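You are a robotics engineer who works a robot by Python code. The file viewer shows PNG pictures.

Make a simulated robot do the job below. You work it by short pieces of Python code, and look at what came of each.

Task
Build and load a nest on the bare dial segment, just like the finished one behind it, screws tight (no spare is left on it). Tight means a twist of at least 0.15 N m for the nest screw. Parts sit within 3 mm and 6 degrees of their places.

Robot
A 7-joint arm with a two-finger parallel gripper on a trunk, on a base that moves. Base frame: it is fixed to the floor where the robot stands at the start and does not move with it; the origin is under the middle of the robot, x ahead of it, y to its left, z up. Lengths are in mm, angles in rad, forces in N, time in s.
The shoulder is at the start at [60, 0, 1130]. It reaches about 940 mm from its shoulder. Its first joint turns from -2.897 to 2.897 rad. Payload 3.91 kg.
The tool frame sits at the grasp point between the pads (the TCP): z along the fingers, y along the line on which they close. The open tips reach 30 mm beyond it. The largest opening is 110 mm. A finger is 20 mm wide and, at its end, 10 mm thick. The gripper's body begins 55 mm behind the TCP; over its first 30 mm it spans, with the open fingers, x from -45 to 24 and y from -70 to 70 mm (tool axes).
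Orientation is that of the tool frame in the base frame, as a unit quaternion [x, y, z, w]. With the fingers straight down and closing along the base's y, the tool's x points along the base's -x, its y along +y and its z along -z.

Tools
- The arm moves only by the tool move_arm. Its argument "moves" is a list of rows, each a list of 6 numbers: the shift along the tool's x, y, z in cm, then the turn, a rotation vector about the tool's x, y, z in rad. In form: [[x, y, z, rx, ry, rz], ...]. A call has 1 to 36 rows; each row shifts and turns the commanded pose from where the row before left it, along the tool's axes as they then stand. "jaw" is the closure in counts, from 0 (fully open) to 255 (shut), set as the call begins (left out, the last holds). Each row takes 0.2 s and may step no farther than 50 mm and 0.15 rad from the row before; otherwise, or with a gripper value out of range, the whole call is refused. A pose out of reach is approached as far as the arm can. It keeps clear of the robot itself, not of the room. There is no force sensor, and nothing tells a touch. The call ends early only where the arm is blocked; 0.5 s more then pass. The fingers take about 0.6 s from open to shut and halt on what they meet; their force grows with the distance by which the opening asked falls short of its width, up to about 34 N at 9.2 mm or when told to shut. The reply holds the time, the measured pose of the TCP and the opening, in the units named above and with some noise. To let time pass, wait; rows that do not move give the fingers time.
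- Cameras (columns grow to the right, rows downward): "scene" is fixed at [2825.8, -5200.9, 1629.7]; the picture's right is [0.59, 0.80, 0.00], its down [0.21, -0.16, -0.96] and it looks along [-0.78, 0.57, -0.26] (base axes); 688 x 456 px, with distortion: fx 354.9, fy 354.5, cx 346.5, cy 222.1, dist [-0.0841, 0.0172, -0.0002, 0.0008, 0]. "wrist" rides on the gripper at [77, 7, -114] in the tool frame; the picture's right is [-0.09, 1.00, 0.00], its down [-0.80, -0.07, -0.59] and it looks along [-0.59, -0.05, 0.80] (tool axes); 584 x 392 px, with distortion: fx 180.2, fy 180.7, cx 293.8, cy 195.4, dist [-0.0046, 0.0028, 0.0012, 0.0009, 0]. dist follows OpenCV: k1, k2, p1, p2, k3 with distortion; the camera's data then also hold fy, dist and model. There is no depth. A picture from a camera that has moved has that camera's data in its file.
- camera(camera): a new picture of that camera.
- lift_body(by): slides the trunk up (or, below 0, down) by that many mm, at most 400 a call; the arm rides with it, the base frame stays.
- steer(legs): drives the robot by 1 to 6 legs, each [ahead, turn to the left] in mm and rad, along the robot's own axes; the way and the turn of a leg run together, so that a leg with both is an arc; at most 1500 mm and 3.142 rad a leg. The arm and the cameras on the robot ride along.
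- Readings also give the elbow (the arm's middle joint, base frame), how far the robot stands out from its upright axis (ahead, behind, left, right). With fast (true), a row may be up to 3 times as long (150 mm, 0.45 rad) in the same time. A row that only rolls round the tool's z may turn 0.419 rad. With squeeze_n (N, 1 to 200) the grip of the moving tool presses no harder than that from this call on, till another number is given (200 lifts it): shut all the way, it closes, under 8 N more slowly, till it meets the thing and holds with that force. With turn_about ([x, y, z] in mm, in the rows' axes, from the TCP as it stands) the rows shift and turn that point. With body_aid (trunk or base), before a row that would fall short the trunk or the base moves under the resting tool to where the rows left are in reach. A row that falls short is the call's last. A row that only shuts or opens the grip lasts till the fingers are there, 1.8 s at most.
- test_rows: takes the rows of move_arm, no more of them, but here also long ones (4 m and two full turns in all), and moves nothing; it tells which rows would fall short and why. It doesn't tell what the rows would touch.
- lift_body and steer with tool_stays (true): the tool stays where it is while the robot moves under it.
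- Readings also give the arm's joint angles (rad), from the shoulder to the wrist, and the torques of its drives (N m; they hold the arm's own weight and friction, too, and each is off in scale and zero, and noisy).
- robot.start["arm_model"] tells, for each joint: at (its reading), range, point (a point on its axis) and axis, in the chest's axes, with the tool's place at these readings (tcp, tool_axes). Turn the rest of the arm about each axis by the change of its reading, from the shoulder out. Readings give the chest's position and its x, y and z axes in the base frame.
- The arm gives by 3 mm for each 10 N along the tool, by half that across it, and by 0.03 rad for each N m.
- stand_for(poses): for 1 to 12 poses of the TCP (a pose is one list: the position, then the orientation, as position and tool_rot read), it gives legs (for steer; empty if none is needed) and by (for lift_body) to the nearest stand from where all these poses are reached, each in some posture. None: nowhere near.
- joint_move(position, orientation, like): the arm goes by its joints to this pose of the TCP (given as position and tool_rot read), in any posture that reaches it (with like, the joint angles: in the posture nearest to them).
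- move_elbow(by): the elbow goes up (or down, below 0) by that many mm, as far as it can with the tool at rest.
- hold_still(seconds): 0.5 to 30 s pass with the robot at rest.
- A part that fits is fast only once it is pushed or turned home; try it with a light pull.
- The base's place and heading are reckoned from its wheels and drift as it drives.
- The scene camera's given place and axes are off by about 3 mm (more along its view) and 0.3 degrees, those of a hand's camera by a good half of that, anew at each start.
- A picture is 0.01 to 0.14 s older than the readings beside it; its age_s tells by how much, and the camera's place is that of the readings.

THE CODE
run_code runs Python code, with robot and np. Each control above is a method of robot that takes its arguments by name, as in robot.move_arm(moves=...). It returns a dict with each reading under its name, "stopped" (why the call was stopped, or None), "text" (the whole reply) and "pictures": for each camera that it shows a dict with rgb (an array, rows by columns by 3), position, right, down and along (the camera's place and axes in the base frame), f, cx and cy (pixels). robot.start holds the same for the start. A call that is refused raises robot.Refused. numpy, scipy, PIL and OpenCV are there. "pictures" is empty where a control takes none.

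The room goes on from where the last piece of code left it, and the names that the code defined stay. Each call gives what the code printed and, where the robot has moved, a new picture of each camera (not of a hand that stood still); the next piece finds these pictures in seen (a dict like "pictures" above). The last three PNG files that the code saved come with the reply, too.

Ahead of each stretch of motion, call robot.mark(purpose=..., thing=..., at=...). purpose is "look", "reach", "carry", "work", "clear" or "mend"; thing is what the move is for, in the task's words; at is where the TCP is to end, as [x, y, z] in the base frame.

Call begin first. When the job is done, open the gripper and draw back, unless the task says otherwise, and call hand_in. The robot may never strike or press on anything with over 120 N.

Request:
begin()

```text
The code runs in /workdir/runs/start0.
time: 0.0
position: [436.7, -150.3, 1156.0]
tool_rot: [0.0, 1.0, -0.001, -0.001]
width: 110.1
joint angles: [0.326, 0.12, -0.058, 1.972, 0.009, 1.049, -0.386]
joint torques: [-1.14, -10.44, 0.74, -9.71, 0.0, 0.07, 0.01]
elbow: [137.0, -27.7, 1500.9]
trunk travel left (down, up): [-575.0, 35.0]
robot x, y, heading: [-1.0, -0.4, -0.005]
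stands out: [491.0, 250.0, 258.0, 258.0]
chest position: [-0.4, -1.1, 1129.8]
chest axes: [[1.0, 0.0, 0.0], [0.0, 1.0, 0.0], [0.0, 0.0, 1.0]]
at 0 s; pictures: scene, wrist
```

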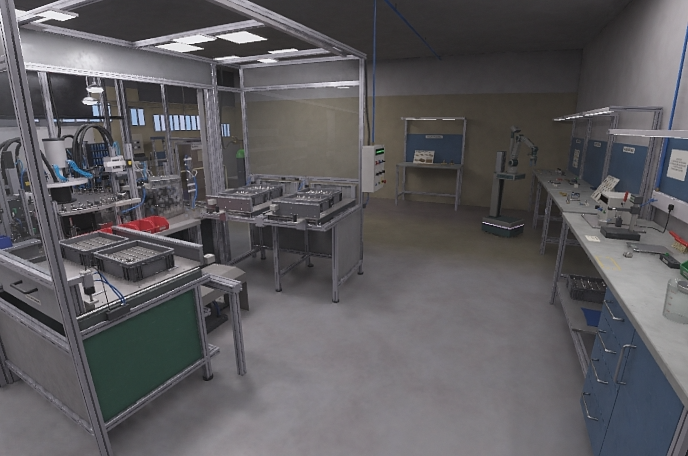

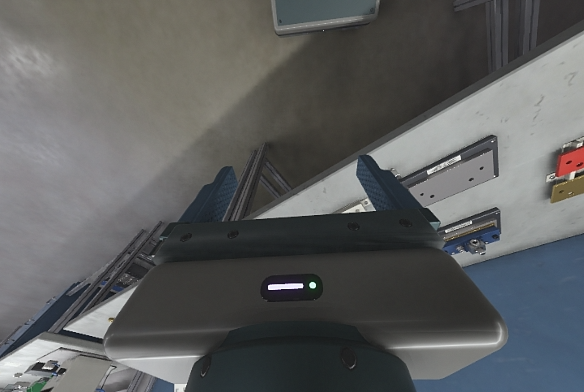

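```python
import numpy as np, cv2
from PIL import Image
s=robot.start
for k,v in s.items():
    if k!='pictures': print(k, v)
for n,p in s['pictures'].items():
    print(n,{k:v for k,v in p.items() if k!='rgb'})
def save(img,name,scale=1,box=None):
    if box is not None:
        x0,y0,x1,y1=box; img=img[y0:y1,x0:x1]
    im=Image.fromarray(img)
    if scale!=1: im=im.resize((int(im.width*scale),int(im.height*scale)),Image.LANCZOS)
    im.save(name)
save(s['pictures']['scene']['rgb'],'a.png',5,(460,100,688,280))
save(s['pictures']['wrist']['rgb'],'b.png',4,(300,60,584,320))
```

```text
stopped None
text time: 0.0
position: [436.7, -150.3, 1156.0]
tool_rot: [0.0, 1.0, -0.001, -0.001]
width: 110.1
joint angles: [0.326, 0.12, -0.058, 1.972, 0.009, 1.049, -0.386]
joint torques: [-1.14, -10.44, 0.74, -9.71, 0.0, 0.07, 0.01]
elbow: [137.0, -27.7, 1500.9]
trunk travel left (down, up): [-575.0, 35.0]
robot x, y, heading: [-1.0, -0.4, -0.005]
stands out: [491.0, 250.0, 258.0, 258.0]
chest position: [-0.4, -1.1, 1129.8]
chest axes: [[1.0, 0.0, 0.0], [0.0, 1.0, 0.0], [0.0, 0.0, 1.0]]
time 0.0
position [436.7, -150.3, 1156.0]
tool_rot [0.0, 1.0, -0.001, -0.001]
width 110.1
joint angles [0.326, 0.12, -0.058, 1.972, 0.009, 1.049, -0.386]
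joint torques [-1.14, -10.44, 0.74, -9.71, 0.0, 0.07, 0.01]
elbow [137.0, -27.7, 1500.9]
trunk travel left (down, up) [-575.0, 35.0]
robot x, y, heading [-1.0, -0.4, -0.005]
stands out [491.0, 250.0, 258.0, 258.0]
chest position [-0.4, -1.1, 1129.8]
chest axes [[1.0, 0.0, 0.0], [0.0, 1.0, 0.0], [0.0, 0.0, 1.0]]
arm_model {'at': [0.32568, 0.12113, -0.05707, 1.97205, 0.00785, 1.04877, -0.38607], 'range': [[-2.86234, 2.86234], [-1.46608, 2.05949], [-2.56563, 2.56563], [0.03491, 2.56563], [-2.86234, 2.86234], [-2.00713, 2.00713], [-3.00197, 3.00197]], 'point': [[60.0, 0.0, -159.9], [60.0, 0.0, 0.1], [73.0, -4.5, 113.2], [138.3, -28.8, 372.7], [245.8, -72.2, 349.6], [436.9, -149.9, 230.9], [436.9, -149.9, 160.9]], 'axis': [[0.0, 0.0, -1.0], [0.32, 0.9474, 0.0], [0.1145, -0.0387, 0.9927], [0.3731, 0.9278, -0.0069], [0.8029, -0.3265, -0.4988], [0.3767, 0.9263, 0.0], [-0.0001, 0.0, -1.0]], 'slides': [False, False, False, False, False, False, False], 'tcp': [436.8, -149.9, 25.9], 'tool_axes': [[-1.0, 0.0002, 0.0001], [0.0002, 1.0, 0.0], [-0.0001, 0.0, -1.0]]}
scene {'position': array([ 2825.8, -5200.9,  1629.7]), 'right': array([0.5943, 0.8042, 0.    ]), 'down': array([ 0.2124, -0.157 , -0.9645]), 'along': array([-0.7757,  0.5732, -0.2641]), 'f': 354.9, 'cx': 346.5, 'cy': 222.1, 'fy': 354.5, 'dist': array([-0.0841,  0.0172, -0.0002,  0.0008,  0.    ]), 'model': 'radial', 'age_s': 0.029}
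wrist {'position': array([ 359.2, -141.5, 1269.2]), 'right': array([8.870e-02, 9.961e-01, 7.000e-04]), 'down': array([ 0.8008, -0.0717,  0.5947]), 'along': array([ 0.5925, -0.0521, -0.8039]), 'f': 180.2, 'cx': 293.8, 'cy': 195.4, 'fy': 180.7, 'dist': array([-0.0046,  0.0028,  0.0012,  0.0009,  0.    ]), 'model': 'radial', 'age_s': 0.045}
at 0 s; pictures: a.png, b.png
```

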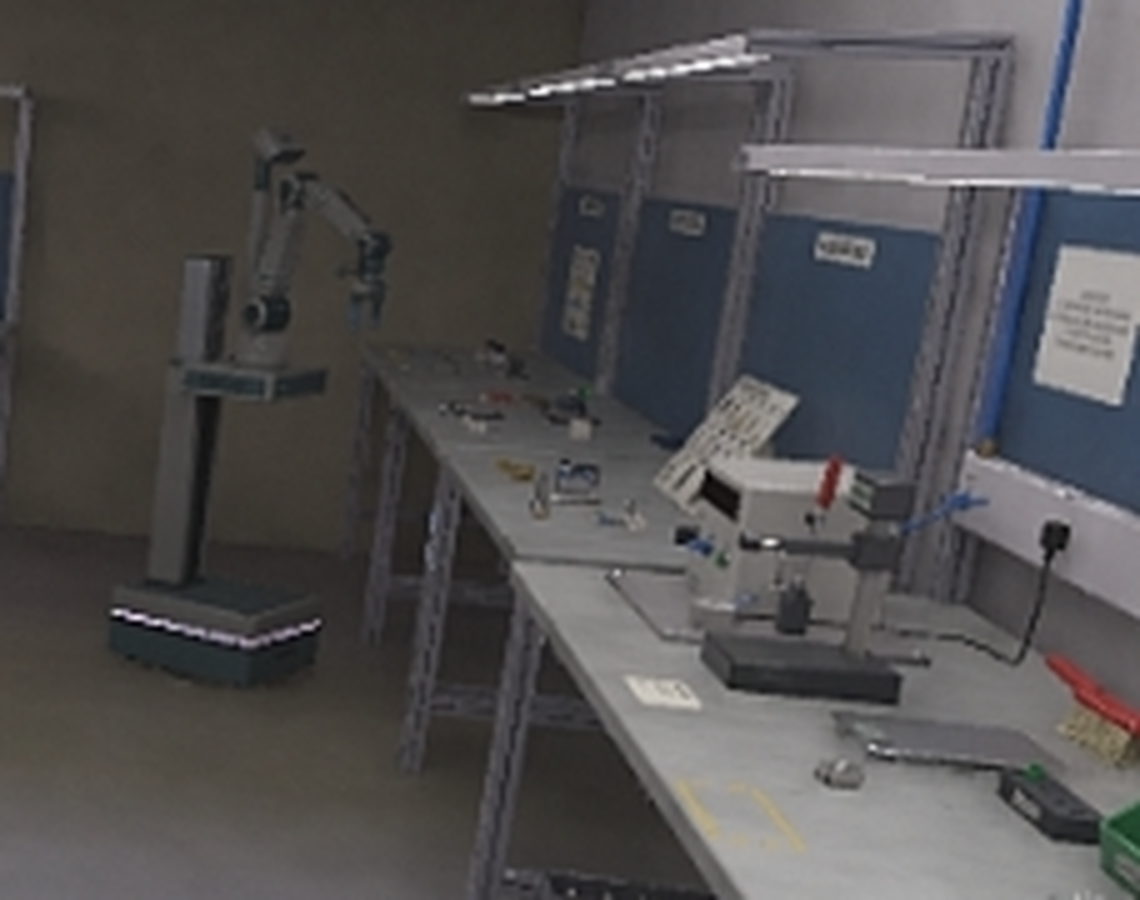

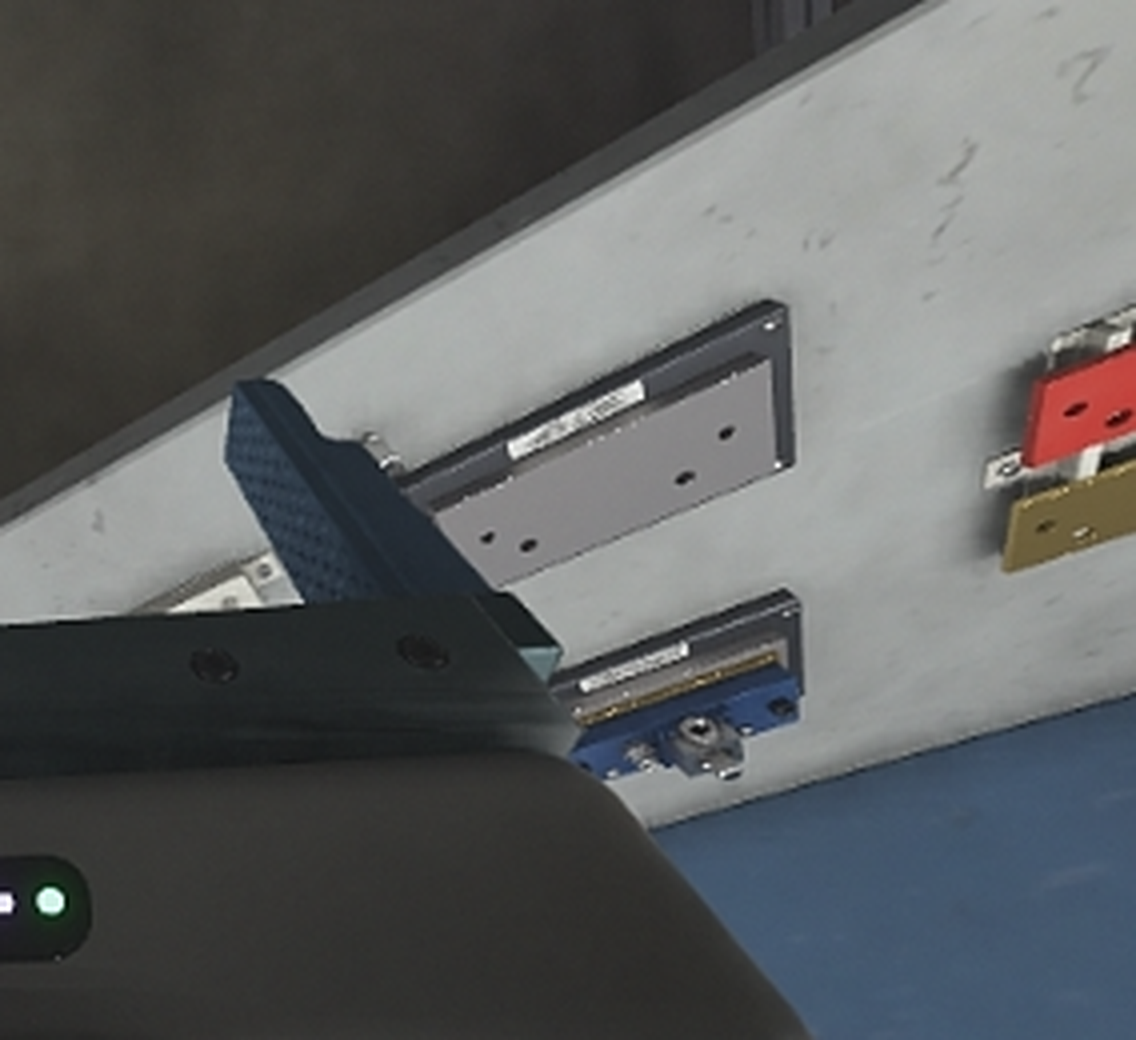

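```python
from scipy.spatial.transform import Rotation as Rot
def K(p): return np.array([[p['f'],0,p['cx']],[0,p.get('fy',p['f']),p['cy']],[0,0,1]])
def Rc(p): return np.array([p['right'],p['down'],p['along']]).T
def ray(p,uv):
    uv=np.array(uv,float).reshape(-1,1,2)
    n=cv2.undistortPoints(uv,K(p),np.array(p['dist'])).reshape(-1,2)
    d=np.c_[n,np.ones(len(n))]@Rc(p).T
    return d/np.linalg.norm(d,axis=1)[:,None]
def onz(p,uv,z):
    d=ray(p,uv); o=np.array(p['position'])
    return o+d*((z-o[2])/d[:,2])[:,None]
def proj(p,X):
    X=np.array(X,float).reshape(-1,3)
    c=(X-p['position'])@Rc(p)
    uv,_=cv2.projectPoints(c,np.zeros(3),np.zeros(3),K(p),np.array(p['dist']))
    return uv.reshape(-1,2)
def tri(obs):
    A=np.zeros((3,3));b=np.zeros(3)
    for p,uv in obs:
        d=ray(p,uv)[0];M=np.eye(3)-np.outer(d,d);A+=M;b+=M@p['position']
    X=np.linalg.solve(A,b)
    return X,[np.round(proj(p,X)[0]-uv,1) for p,uv in obs]
np.set_printoptions(precision=2,suppress=True,linewidth=160)
S0=s['pictures']['scene'];W0=s['pictures']['wrist']
print(tri([(S0,(460+497/5,100+398/5)),(W0,(575,160))]))
for z in (800,850,900,950):
    print(z,onz(W0,[(260,212),(300,192),(400,142),(530,66),(584,36)],z))
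    print('  scene',onz(S0,[(460+362/5,100+350/5),(460+440/5,100+455/5),(460+510/5,100+555/5),(460+730/5,100+895/5)],z))
    print('  back',onz(W0,[(463,267),(584,233)],z))
save(W0['rgb'][::-1,::-1],'b.png',2.5)
```

```text
(array([579.44, 452.61, 890.15]), [array([ 0.7, -0.8]), array([-6.6, -5.3])])
800 [[ 765.78 -295.28  800.  ]
 [ 693.36 -150.99  800.  ]
 [ 554.34  124.99  800.  ]
 [ 410.72  353.99  800.  ]
 [ 371.36  421.94  800.  ]]
  scene [[ -583.75  1966.7    800.  ]
 [  726.77  -258.67   800.  ]
 [ 1362.79 -1352.41   800.  ]
 [ 2269.29 -2939.58   800.  ]]
  back [[1177.59  562.58  800.  ]
 [ 975.7   903.53  800.  ]]
850 [[ 722.46 -278.89  850.  ]
 [ 657.75 -149.98  850.  ]
 [ 533.54   96.59  850.  ]
 [ 405.23  301.19  850.  ]
 [ 370.06  361.9   850.  ]]
  scene [[ -378.29  1534.76   850.  ]
 [  853.26  -556.51   850.  ]
 [ 1450.96 -1584.33   850.  ]
 [ 2302.83 -3075.85   850.  ]]
  back [[1090.38  487.55  850.  ]
 [ 910.    792.17  850.  ]]
900 [[ 679.13 -262.51  900.  ]
 [ 622.14 -148.97  900.  ]
 [ 512.75   68.2   900.  ]
 [ 399.74  248.39  900.  ]
 [ 368.77  301.85  900.  ]]
  scene [[ -172.82  1102.82   900.  ]
 [  979.75  -854.34   900.  ]
 [ 1539.12 -1816.25   900.  ]
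 [ 2336.37 -3212.13   900.  ]]
  back [[1003.17  412.52  900.  ]
 [ 844.31  680.8   900.  ]]
950 [[ 635.8  -246.12  950.  ]
 [ 586.53 -147.95  950.  ]
 [ 491.95   39.8   950.  ]
 [ 394.25  195.58  950.  ]
 [ 367.47  241.81  950.  ]]
  scene [[   32.65   670.89   950.  ]
 [ 1106.25 -1152.17   950.  ]
 [ 1627.29 -2048.17   950.  ]
 [ 2369.9  -3348.4    950.  ]]
  back [[915.96 337.49 950.  ]
 [778.61 569.44 950.  ]]
at 0 s; pictures: b.png
```

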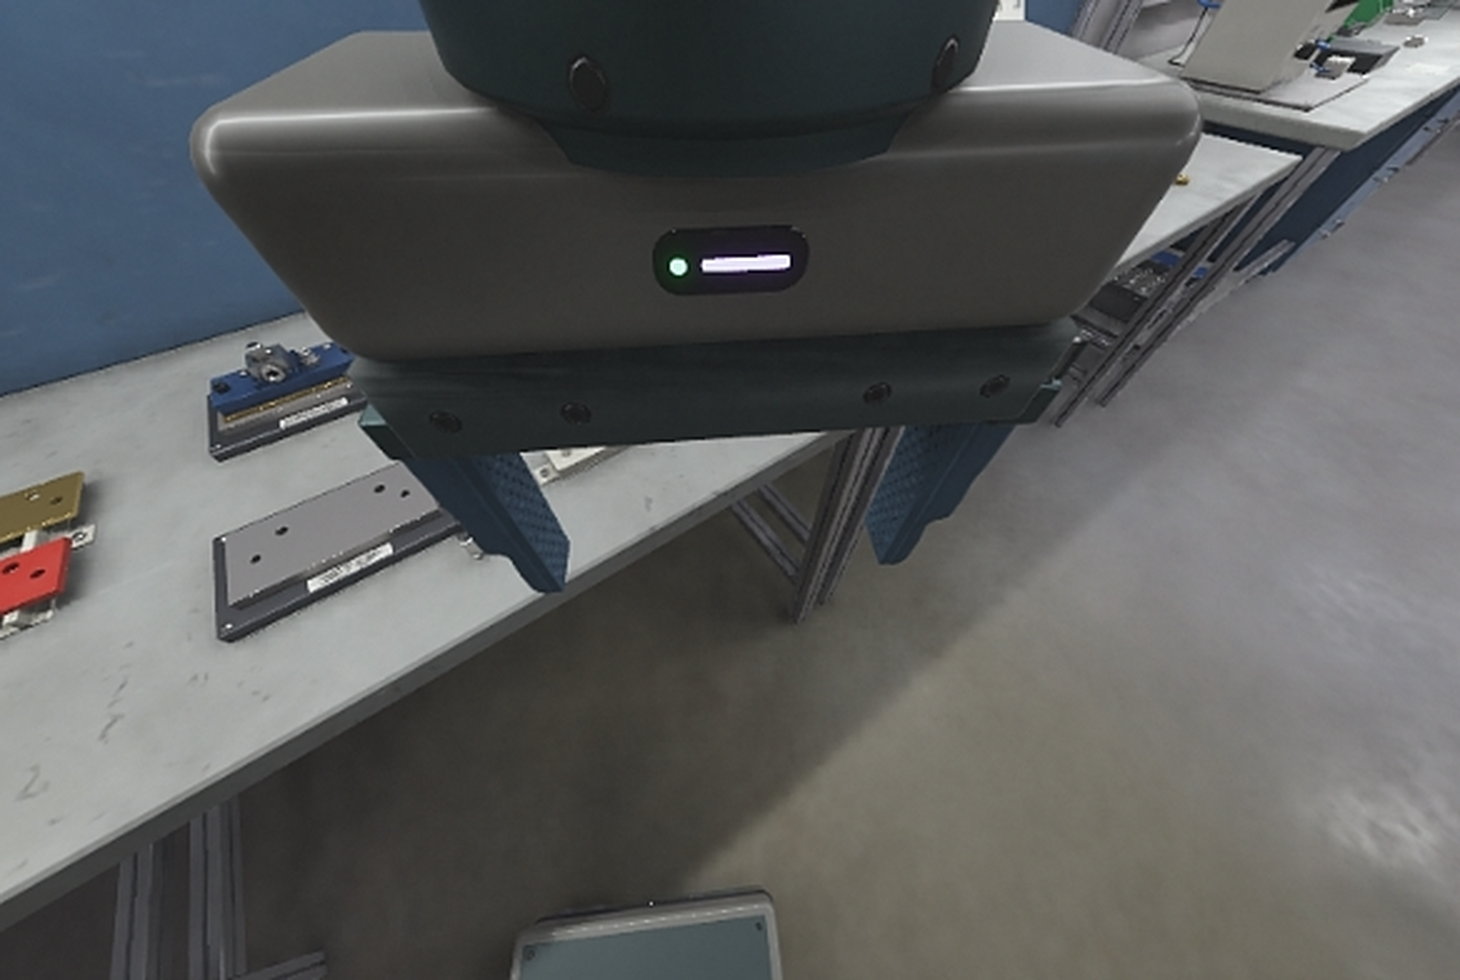

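```python
TH=np.radians(30)
def Rz(t): return np.array([[np.cos(t),-np.sin(t),0],[np.sin(t),np.cos(t),0],[0,0,1]])
B=Rz(TH)
def tob(X): return np.array(X)@B
def fromb(X): return np.array(X)@B.T
def px(x,y): return (300+x/4,60+y/4)
for z in (850,900):
    print(z)
    for n,q in dict(bareFL=px(785,305),bareBL=px(795,465),bareFR=px(410,480),h1=px(726,432),h2=px(685,478),h3=px(528,545),h4=px(487,538),finFL=px(800,600),red=px(1030,420),gold=px(1010,540),white=px(260,570),e1=(260,212),e2=(530,66),bk=(463,267),bk2=(584,233)).items():
        print(n,tob(onz(W0,[q],z))[0])
print(tob(s['position']))
for n,q in dict(a=(450,408),b=(478,425),c=(497,398),d=(545,403),e=(580,428),f=(580,398),g=(490,352),h=(520,468),i=(575,475)).items():
    print(n,tob(onz(S0,[(460+q[0]/5,100+q[1]/5)],870))[0])
save(S0['rgb'],'a.png',14,(525,155,605,215))
```

```text
850
bareFL [624.71   3.81 850.  ]
bareBL [757.27   6.12 850.  ]
bareFR [ 621.74 -208.03  850.  ]
h1 [702.01 -29.73 850.  ]
h2 [727.04 -54.82 850.  ]
h3 [ 727.27 -153.44  850.  ]
h4 [ 703.55 -176.36  850.  ]
finFL [903.24   6.4  850.  ]
red [801.98 127.72 850.  ]
gold [918.99 128.91 850.  ]
white [ 637.73 -321.64  850.  ]
e1 [ 486.22 -602.76  850.  ]
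e2 [501.53  58.22 850.  ]
bk [1188.07 -122.96  850.  ]
bk2 [1184.17  231.03  850.  ]
900
bareFL [578.86 -32.68 900.  ]
bareBL [695.61 -30.65 900.  ]
bareFR [ 576.25 -219.26  900.  ]
h1 [646.94 -62.22 900.  ]
h2 [668.99 -84.32 900.  ]
h3 [ 669.19 -171.17  900.  ]
h4 [ 648.3  -191.36  900.  ]
finFL [824.17 -30.4  900.  ]
red [734.99  76.45 900.  ]
gold [838.05  77.5  900.  ]
white [ 590.33 -319.31  900.  ]
e1 [ 456.89 -566.9   900.  ]
e2 [470.38  15.24 900.  ]
bk [1075.03 -144.33  900.  ]
bk2 [1071.59  167.44  900.  ]
[ 303.04 -348.51 1156.  ]
a [ 564.18 -138.36  870.  ]
b [ 600.92 -455.39  870.  ]
c [728.28 164.55 870.  ]
d [854.09 118.6  870.  ]
e [ 867.51 -376.4   870.  ]
f [978.34 295.67 870.  ]
g [ 878.1  1513.16  870.  ]
h [  610.33 -1147.66   870.  ]
i [  722.77 -1190.6    870.  ]
at 0 s; pictures: a.png
```

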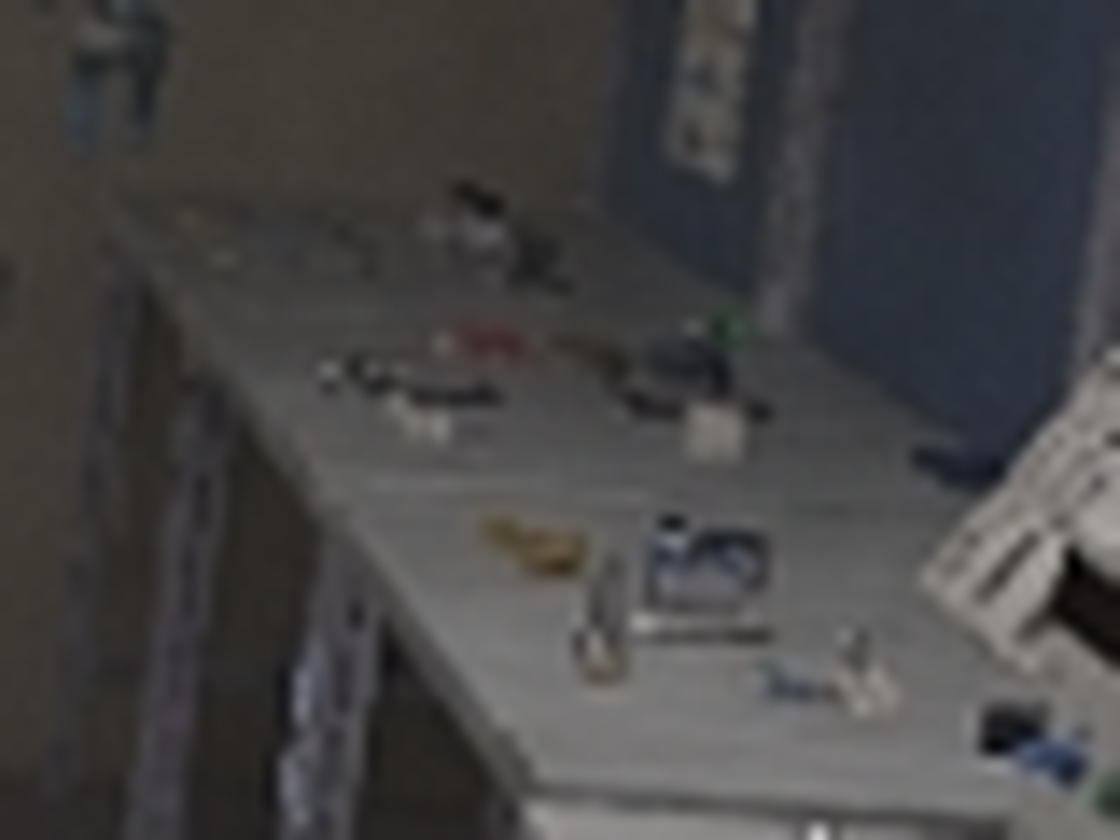

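```python
def draw(p,pts,name,scale=4,box=None,flip=False):
    img=p['rgb']
    if box is None: box=(0,0,img.shape[1],img.shape[0])
    x0,y0,x1,y1=box
    im=cv2.resize(img[y0:y1,x0:x1],None,fx=scale,fy=scale,interpolation=cv2.INTER_CUBIC)
    for q in pts:
        uv=proj(p,q); uv=((uv-[x0,y0]+0.5)*scale-0.5)
        if len(uv)==1: cv2.circle(im,tuple(int(round(v)) for v in uv[0]),2,(255,0,0),-1)
        else: cv2.polylines(im,[np.round(uv).astype(np.int32)],False,(0,255,0),1)
    if flip: im=im[::-1,::-1]
    Image.fromarray(im).save(name)
def rect(x0,x1,y0,y1,z): return [[x0,y0,z],[x1,y0,z],[x1,y1,z],[x0,y1,z],[x0,y0,z]]
draw(S0,[rect(-250,250,-258,258,0),rect(-250,250,-258,258,250),rect(-100,250,-130,130,900),[[60,0,1130]],[s['position']],[s['elbow']]],'a.png',8,(470,115,570,250))
for z in (200,250,300): print(onz(W0,[(277,33),(376,22),(325,30)],z))
```

```text
[[ 248.06 -206.32  200.  ]
 [ 251.31  224.87  200.  ]
 [ 257.27    5.87  200.  ]]
[[ 253.26 -203.29  250.  ]
 [ 256.35  207.74  250.  ]
 [ 262.04   -1.02  250.  ]]
[[ 258.46 -200.26  300.  ]
 [ 261.4   190.6   300.  ]
 [ 266.81   -7.91  300.  ]]
at 0 s; pictures: a.png
```

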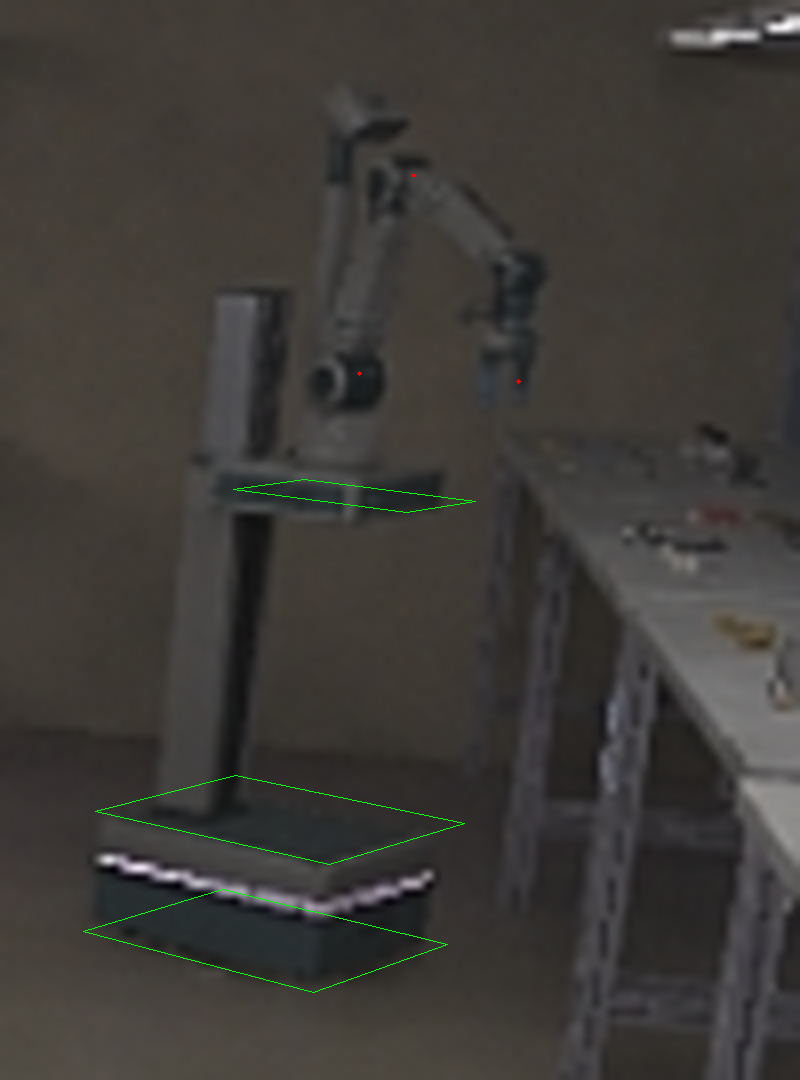

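```python
robot.mark(purpose="reach",thing="stand in front of the bare dial segment",at=[615,132,1156])
r=robot.steer(legs=[[170,0.524]])
print(r['text'])
W1=robot.camera(camera='wrist')['pictures']['wrist']
save(W1['rgb'][::-1,::-1],'b.png',2.5)
```

```text
time: 2.1
position: [616.4, 141.7, 1156.4]
tool_rot: [-0.267, 0.964, -0.001, 0.0]
width: 110.1
joint angles: [0.326, 0.122, -0.058, 1.972, 0.009, 1.049, -0.386]
joint torques: [-0.52, -9.92, 0.52, -9.94, 0.17, 0.18, 0.0]
elbow: [297.8, 91.4, 1503.9]
trunk travel left (down, up): [-575.0, 35.0]
robot x, y, heading: [167.1, 48.1, 0.541]
stands out: [492.0, 250.0, 258.0, 258.0]
chest position: [165.0, 45.7, 1129.9]
chest axes: [[0.8565, 0.5161, -0.0002], [-0.5161, 0.8565, -0.0001], [0.0001, 0.0002, 1.0]]
at 2 s; pictures: scene, wrist, b.png
```

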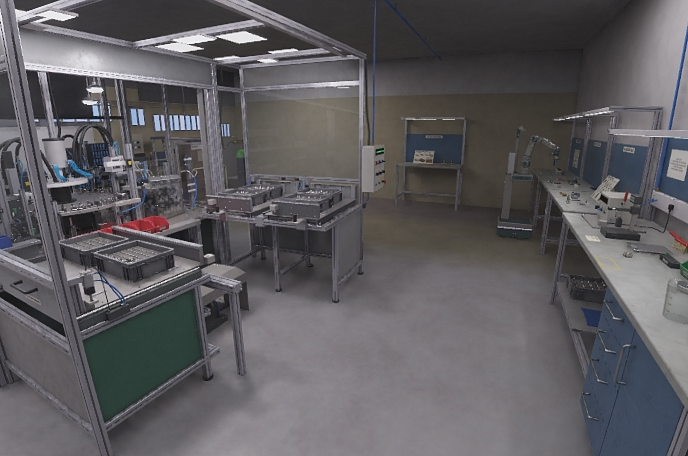

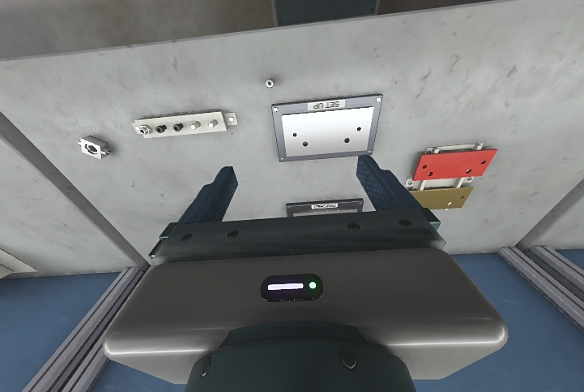

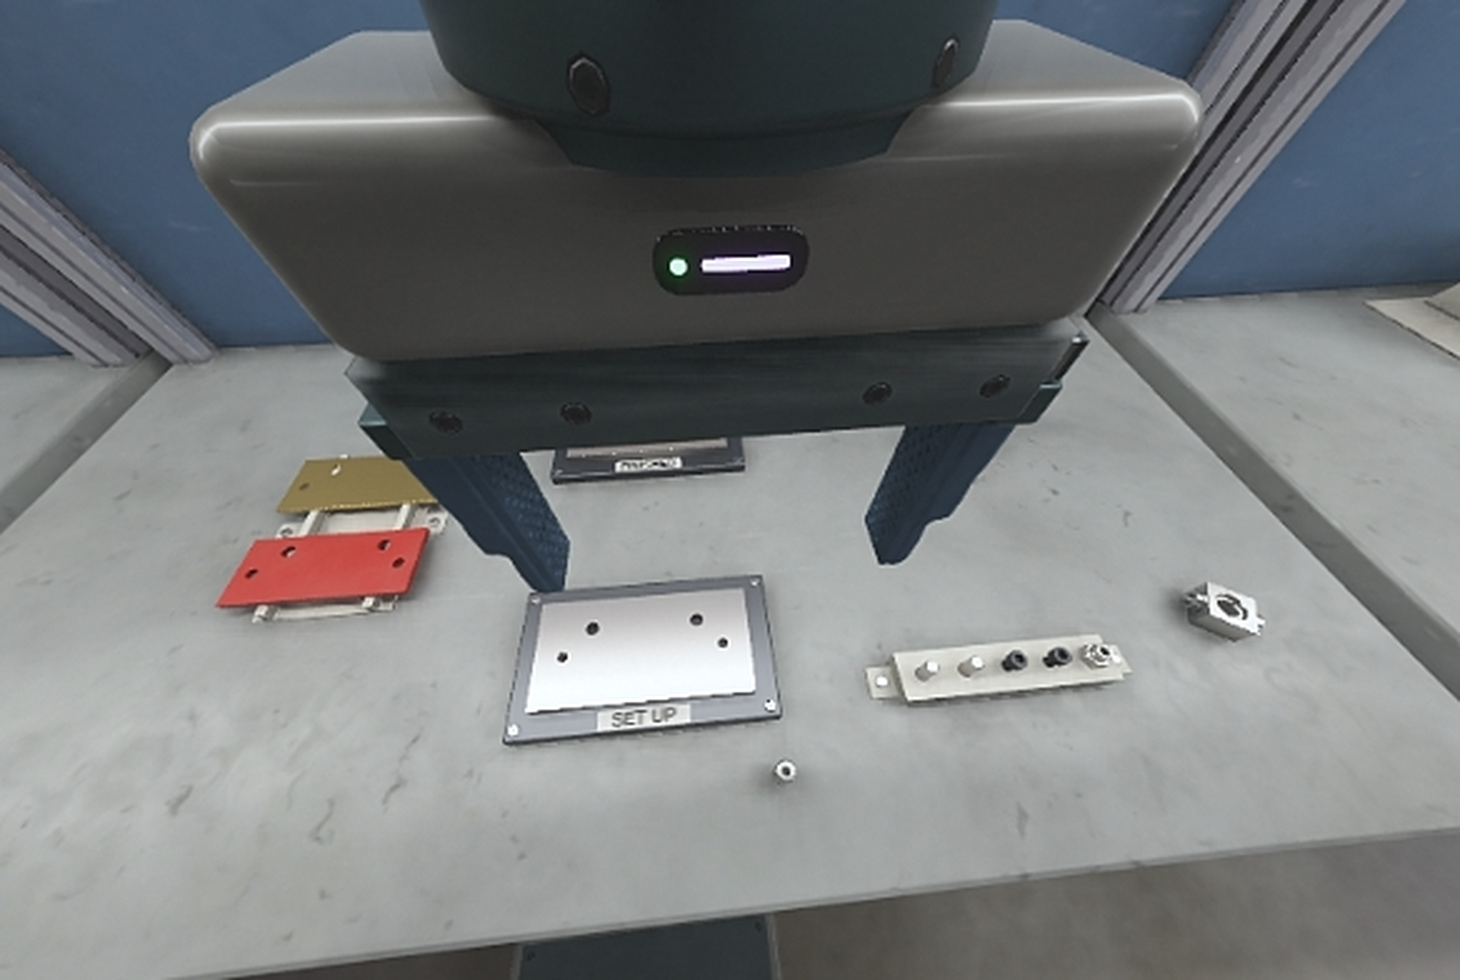

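```python
def grab(n=6,cam='wrist'):
    ps=[robot.camera(camera=cam) for i in range(n)]
    pp=[q['pictures'][cam] for q in ps]
    p=dict(pp[0])
    p['rgb']=np.clip(np.mean([q['rgb'].astype(float) for q in pp],0)+.5,0,255).astype(np.uint8)
    for k in ('position','right','down','along'): p[k]=np.mean([q[k] for q in pp],0)
    U,_,Vt=np.linalg.svd(Rc(p));M=U@Vt
    p['right'],p['down'],p['along']=M.T
    if 'position' in ps[0]:
        p['tcp']=np.mean([q['position'] for q in ps],0)
        p['rot']=Rot.from_quat([q['tool_rot'] for q in ps]).mean()
    p['raw']=ps
    return p
W1=grab()
print([ (q.get('time'),q.get('position'),q['pictures']['wrist']['position']) for q in W1['raw']])
def zoom(p,box,name,scale=None,flip=True):
    x0,y0,x1,y1=box
    if scale is None: scale=int(min(1300/(x1-x0),1000/(y1-y0)))
    im=cv2.resize(p['rgb'][y0:y1,x0:x1],None,fx=scale,fy=scale,interpolation=cv2.INTER_CUBIC)
    if flip: im=np.ascontiguousarray(im[::-1,::-1])
    step=10 if max(x1-x0,y1-y0)<170 else 20 if max(x1-x0,y1-y0)<340 else 50
    H,Wd=im.shape[:2]
    for x in range(-(-x0//step)*step,x1,step):
        u=int((x-x0+.5)*scale); u=Wd-1-u if flip else u
        cv2.line(im,(u,0),(u,8),(255,255,0),1); cv2.putText(im,str(x),(u-12,22),0,0.4,(255,255,0),1)
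    for y in range(-(-y0//step)*step,y1,step):
        v=int((y-y0+.5)*scale); v=H-1-v if flip else v
        cv2.line(im,(0,v),(8,v),(255,255,0),1); cv2.putText(im,str(y),(10,v+4),0,0.4,(255,255,0),1)
    Image.fromarray(im).save(name)
    def back(u,v):
        if flip: u=Wd-1-u; v=H-1-v
        return ((u+.5)/scale-.5+x0,(v+.5)/scale-.5+y0)
    return back
za=zoom(W1,(70,100,250,170),'a.png')
zb=zoom(W1,(255,70,395,220),'b.png')
zc=zoom(W1,(395,130,510,220),'c.png')
```

```text
[(None, None, array([ 545.9,  108. , 1269. ])), (None, None, array([ 545.9,  108. , 1269. ])), (None, None, array([ 545.9,  108. , 1269. ])), (None, None, array([ 545.9,  108. , 1269. ])), (None, None, array([ 545.9,  108. , 1269. ])), (None, None, array([ 545.9,  108. , 1269. ]))]
at 2 s; pictures: a.png, b.png, c.png
```

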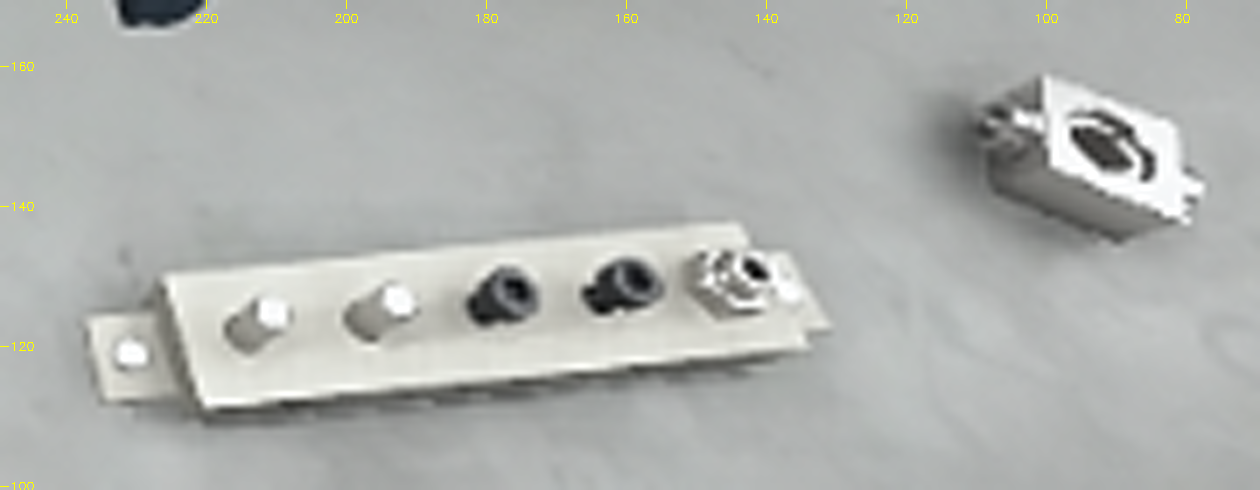

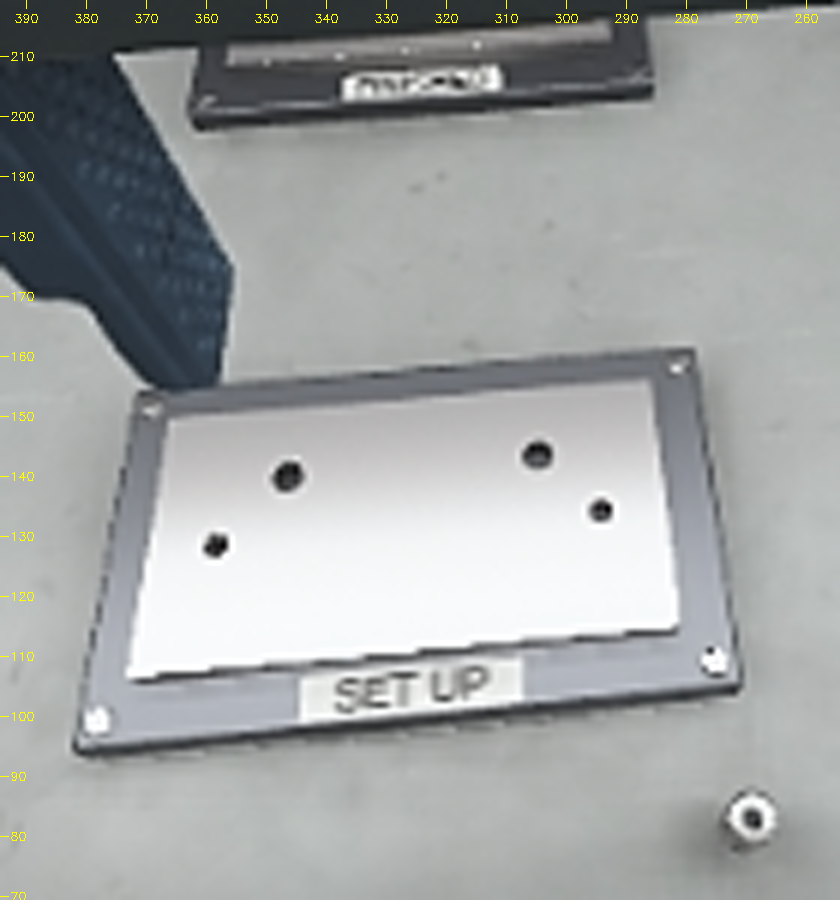

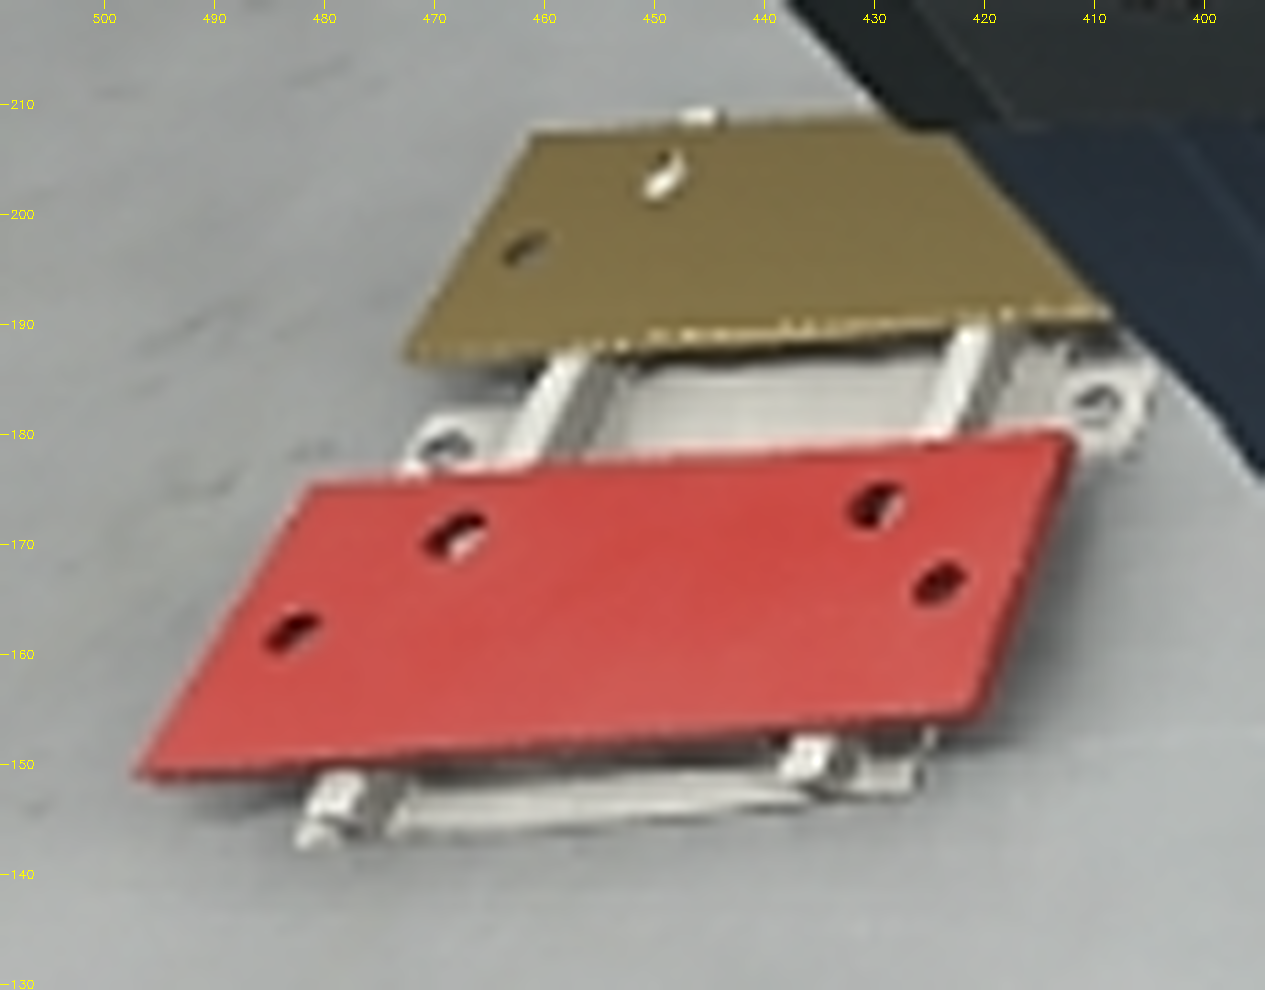

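```python
print(W1['raw'][0].keys()); print(W1['raw'][0]['text'])
for n,a,b in [('h1',px(726,432),zb(216,545)),('h2',px(685,478),zb(288,476)),('h3',px(528,545),zb(538,455)),('h4',px(487,538),zb(601,510)),('sFL',px(770,325),zb(96,720)),('red1',px(1075,410),zc(938,583)),('red2',px(1118,417),zc(877,505)),('nut',px(388,460),zb(752,818))]:
    X,e=tri([(W0,(a[0]-.4,a[1]-.4)),(W1,b)]); print(n,tob(X),e)
print(tob(r['position']),tob(W1['position']),tob(r['chest position']))
print(tob(onz(W1,[(10,60),(200,39),(400,14),(500,2)],870)))
print(tob(onz(W1,[(30,277),(520,250),zb(195,125),zb(652,95),za(1115,150),za(272,315),za(745,275),zc(520,250)],880)))
```

```text
dict_keys(['stopped', 'text', 'taken', 'pictures'])
taken
h1 [642.48 -60.97 902.03] [array([ 1.7, -0.9]), array([-1.6,  0.6])]
h2 [664.65 -82.45 901.46] [array([ 1.6, -0.9]), array([-1.6,  0.6])]
h3 [ 667.52 -168.31  898.37] [array([ 1.1, -0.9]), array([-1.4,  0.7])]
h4 [ 646.65 -188.86  898.38] [array([ 0.9, -0.8]), array([-1.3,  0.7])]
sFL [594.9  -28.06 889.59] [array([ 2.6, -1.3]), array([-2.4,  0.9])]
red1 [735.93  96.78 903.21] [array([ 3.5, -0.9]), array([-2.4,  0.3])]
red2 [755.68 116.66 902.69] [array([ 3.5, -0.8]), array([-2.2,  0.2])]
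nut [ 553.26 -225.27  899.19] [array([ 0.4, -0.4]), array([-0.6,  0.3])]
[ 604.67 -185.48 1156.4 ] [ 526.76 -179.42 1269.  ] [ 165.74  -42.92 1129.9 ]
[[ 490.3  -677.36  870.  ]
 [ 484.   -334.4   870.  ]
 [ 476.86   -7.33  870.  ]
 [ 475.1   140.9   870.  ]]
[[ 1139.97 -1275.71   880.  ]
 [ 1098.77   561.99   880.  ]
 [  837.02   -14.51   880.  ]
 [  840.09  -222.81   880.  ]
 [  648.95  -646.99   880.  ]
 [  618.36  -359.13   880.  ]
 [  619.49  -506.34   880.  ]
 [  848.92   254.53   880.  ]]
at 2 s; pictures: none, as the robot has not moved
```

```python
TH=0.542;B=Rz(TH)
R0=np.diag([-1.,1,-1])
def Ry(t): return Rot.from_rotvec([0,t,0]).as_matrix()
def Rx(t): return Rot.from_rotvec([t,0,0]).as_matrix()
def ori(yaw=0,pitch=0,roll=0): return Rz(np.radians(yaw))@Ry(-np.radians(pitch))@Rx(np.radians(roll))@R0
def pose(r): return tob(r['position']),B.T@Rot.from_quat(r['tool_rot']).as_matrix()
def bcam(p):
    q=dict(p)
    for k in ('position','right','down','along'): q[k]=tob(p[k])
    return q
cmd=[tob(r['position']),ori()]
last=r
def look(n=5):
    p=bcam(grab(n)); p.pop('raw'); p['tcp'],p['R']=pose(last); p['cmd']=(cmd[0].copy(),cmd[1].copy()); p['q']=last['joint angles']; return p
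W1=bcam(W1);W1['tcp'],W1['R']=pose(r)
def plan(wps,v=35.,w=0.12,start=None,blend=0,ease=True):
    """poses along waypoints; v mm per row, w rad per row"""
    P=[np.array((start or cmd)[0],float)];Q=[(start or cmd)[1]]
    for p,R in wps: P.append(np.array(p,float));Q.append(Q[-1] if R is None else R)
    dp=[];dq=[]
    for i in range(len(P)-1):
        rv=Rot.from_matrix(Q[i].T@Q[i+1]).as_rotvec()
        T=max(np.linalg.norm(P[i+1]-P[i])/v,np.linalg.norm(rv)/w,1e-6);dp.append(T);dq.append(rv)
    cum=np.r_[0,np.cumsum(dp)]
    def at(t):
        t=min(max(t,0),cum[-1]);i=min(np.searchsorted(cum,t,side='right')-1,len(dp)-1);f=(t-cum[i])/dp[i]
        return P[i]+f*(P[i+1]-P[i]),Q[i]@Rot.from_rotvec(f*dq[i]).as_matrix()
    n=max(1,int(np.ceil(cum[-1]+(1.0 if ease and cum[-1]>1.5 else 0))))
    wts=np.ones(n)
    if ease and n>2: wts[0]=wts[-1]=0.5
    ts=np.cumsum(wts)/wts.sum()*cum[-1]
    return [at(t) for t in ts]
def torows(ps,start=None):
    p,R=start or cmd;rows=[]
    for p2,R2 in ps:
        rows.append([float(x) for x in np.r_[R.T@(p2-p)/10,Rot.from_matrix(R.T@R2).as_rotvec()]]);p,R=p2,R2
    return rows
def rep(r):
    p,R=pose(r)
    e=Rot.from_matrix(R@cmd[1].T).as_rotvec()
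    print('t',r['time'],'tcp',p,'err',p-cmd[0],'rot err deg',np.degrees(e),'w',r['width'],'stopped',r['stopped'])
    print('   q',r['joint angles'],'tau',r['joint torques'],'chest z',r['chest position'][2])
def run(ps,quiet=False,**kw):
    global last
    rows=torows(ps)
    r=robot.move_arm(moves=rows,**kw);last=r
    cmd[0],cmd[1]=ps[-1][0].copy(),ps[-1][1].copy()
    if not quiet or r['stopped']: rep(r)
    if r['stopped']: print(r['text'])
    return r
def go(wps,v=35.,w=0.12,quiet=False,**kw): return run(plan(wps,v,w),quiet=quiet,**kw)
def test(wps,start=None):
    t=robot.test_rows(moves=torows([(np.array(p,float),R) for p,R in wps]));print(t['text'])
def mark(purpose,thing,p): robot.mark(purpose=purpose,thing=thing,at=[float(x) for x in fromb(p)])
CAM=np.array([77,7,-114.])
def tcp_for_cam(c,R): return np.array(c,float)-R@CAM
print(pose(r))
R=ori(0,12);p=tcp_for_cam([700,-170,1170],R);print(p)
test([(p,R)])
```

```text
(array([ 601.15, -196.58, 1156.4 ]), array([[-1.,  0., -0.],
       [ 0.,  1., -0.],
       [ 0., -0., -1.]]))
[ 799.02 -177.   1074.5 ]
every row is in reach
at 2 s; pictures: scene, wrist
```

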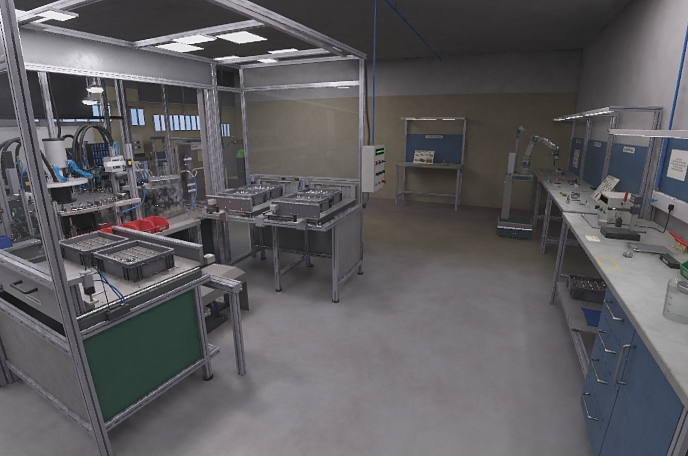

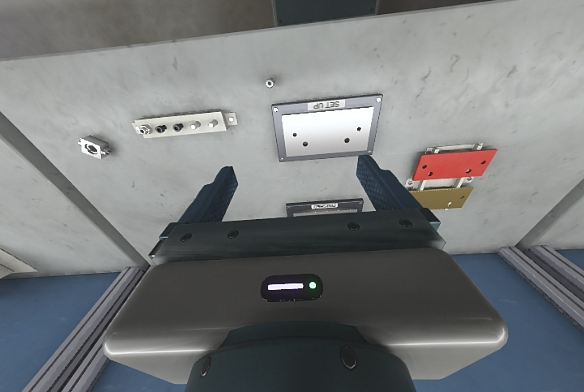

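```python
R=ori(0,12);p=tcp_for_cam([715,-145,1160],R)
mark("look","finished nest and the parts behind the bare segment",p)
go([(p,R)],v=45)
W2=look()
save(W2['rgb'][::-1,::-1],'b.png',2.5)
```

```text
t 4.1 tcp [ 811.24 -152.42 1064.6 ] err [-2.78 -0.42  0.1 ] rot err deg [-0.05  0.23 -0.05] w 110.1 stopped None
   q [0.194, 0.592, 0.003, 1.555, 0.052, 0.796, -0.223] tau [-0.47, -17.34, 1.16, -9.18, 0.2, -0.3, -0.07] chest z 1129.9
at 4 s; pictures: scene, wrist, b.png
```

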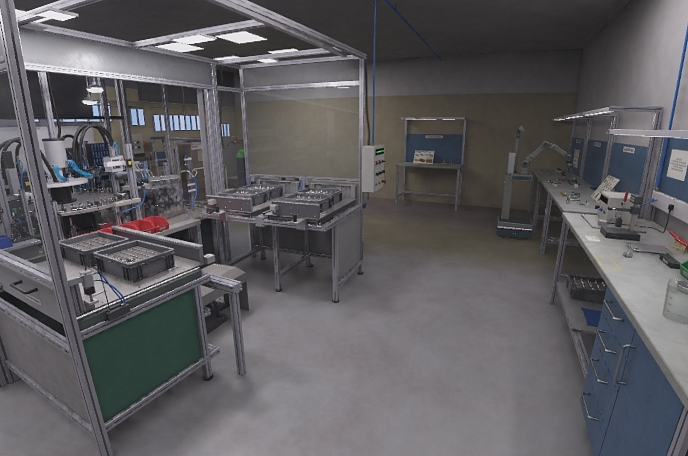

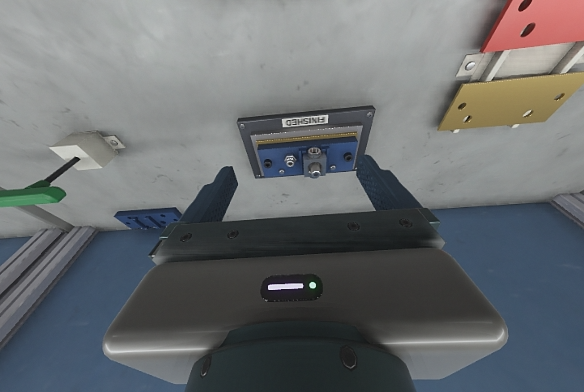

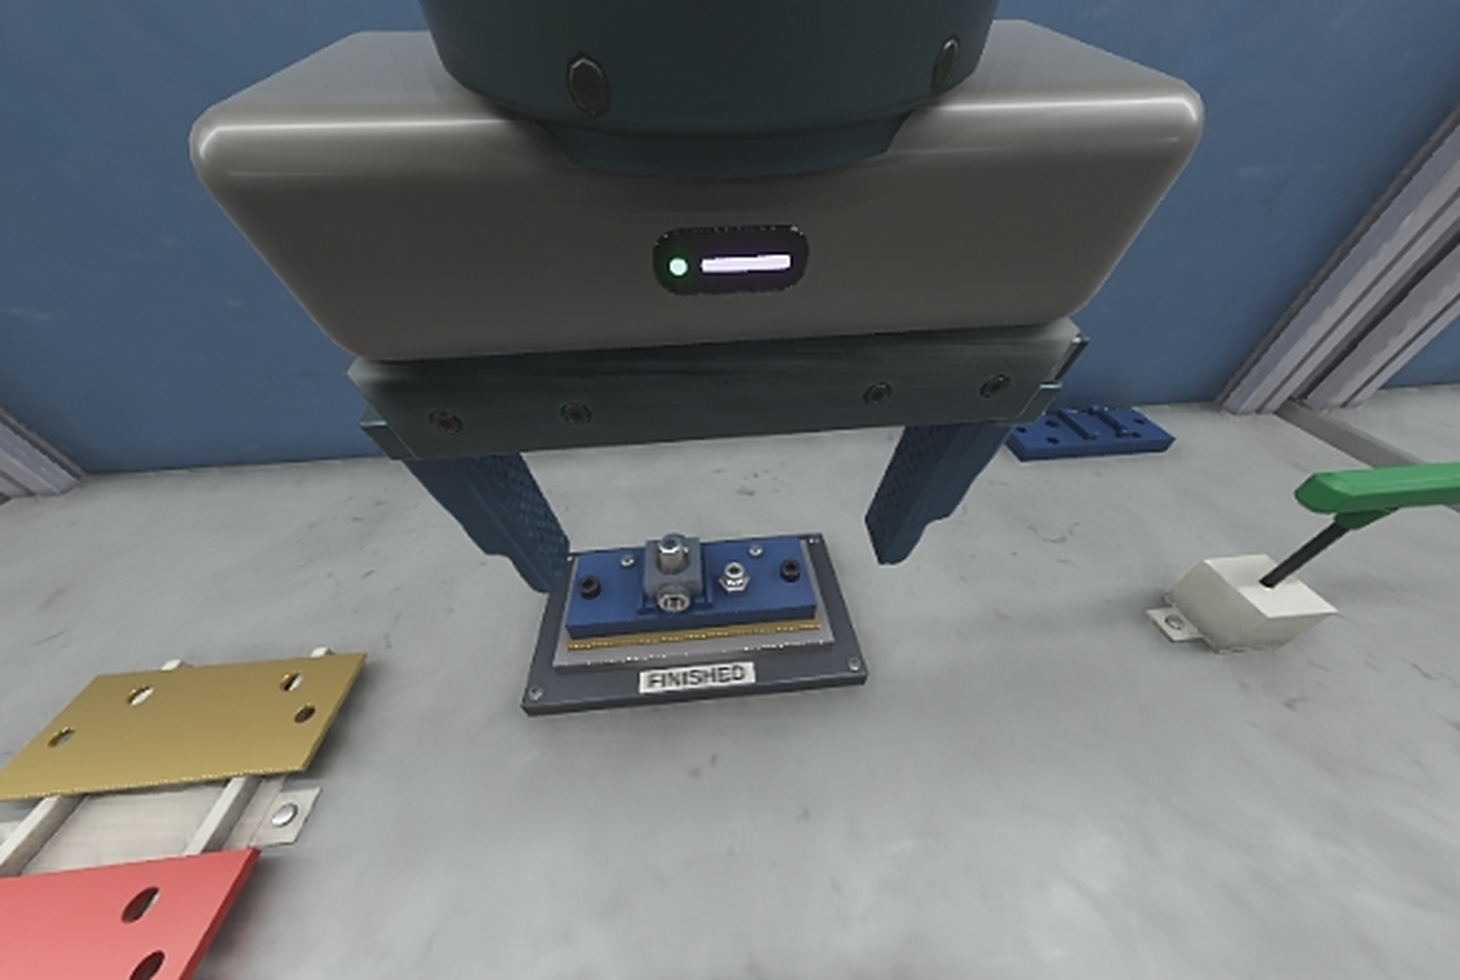

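```python
za=zoom(W2,(230,98,385,190),'a.png')
zb=zoom(W2,(0,120,200,240),'b.png')
zc=zoom(W2,(430,0,584,140),'c.png')
print(tob(r['position']))
```

```text
[ 601.15 -196.58 1156.4 ]
at 4 s; pictures: a.png, b.png, c.png
```

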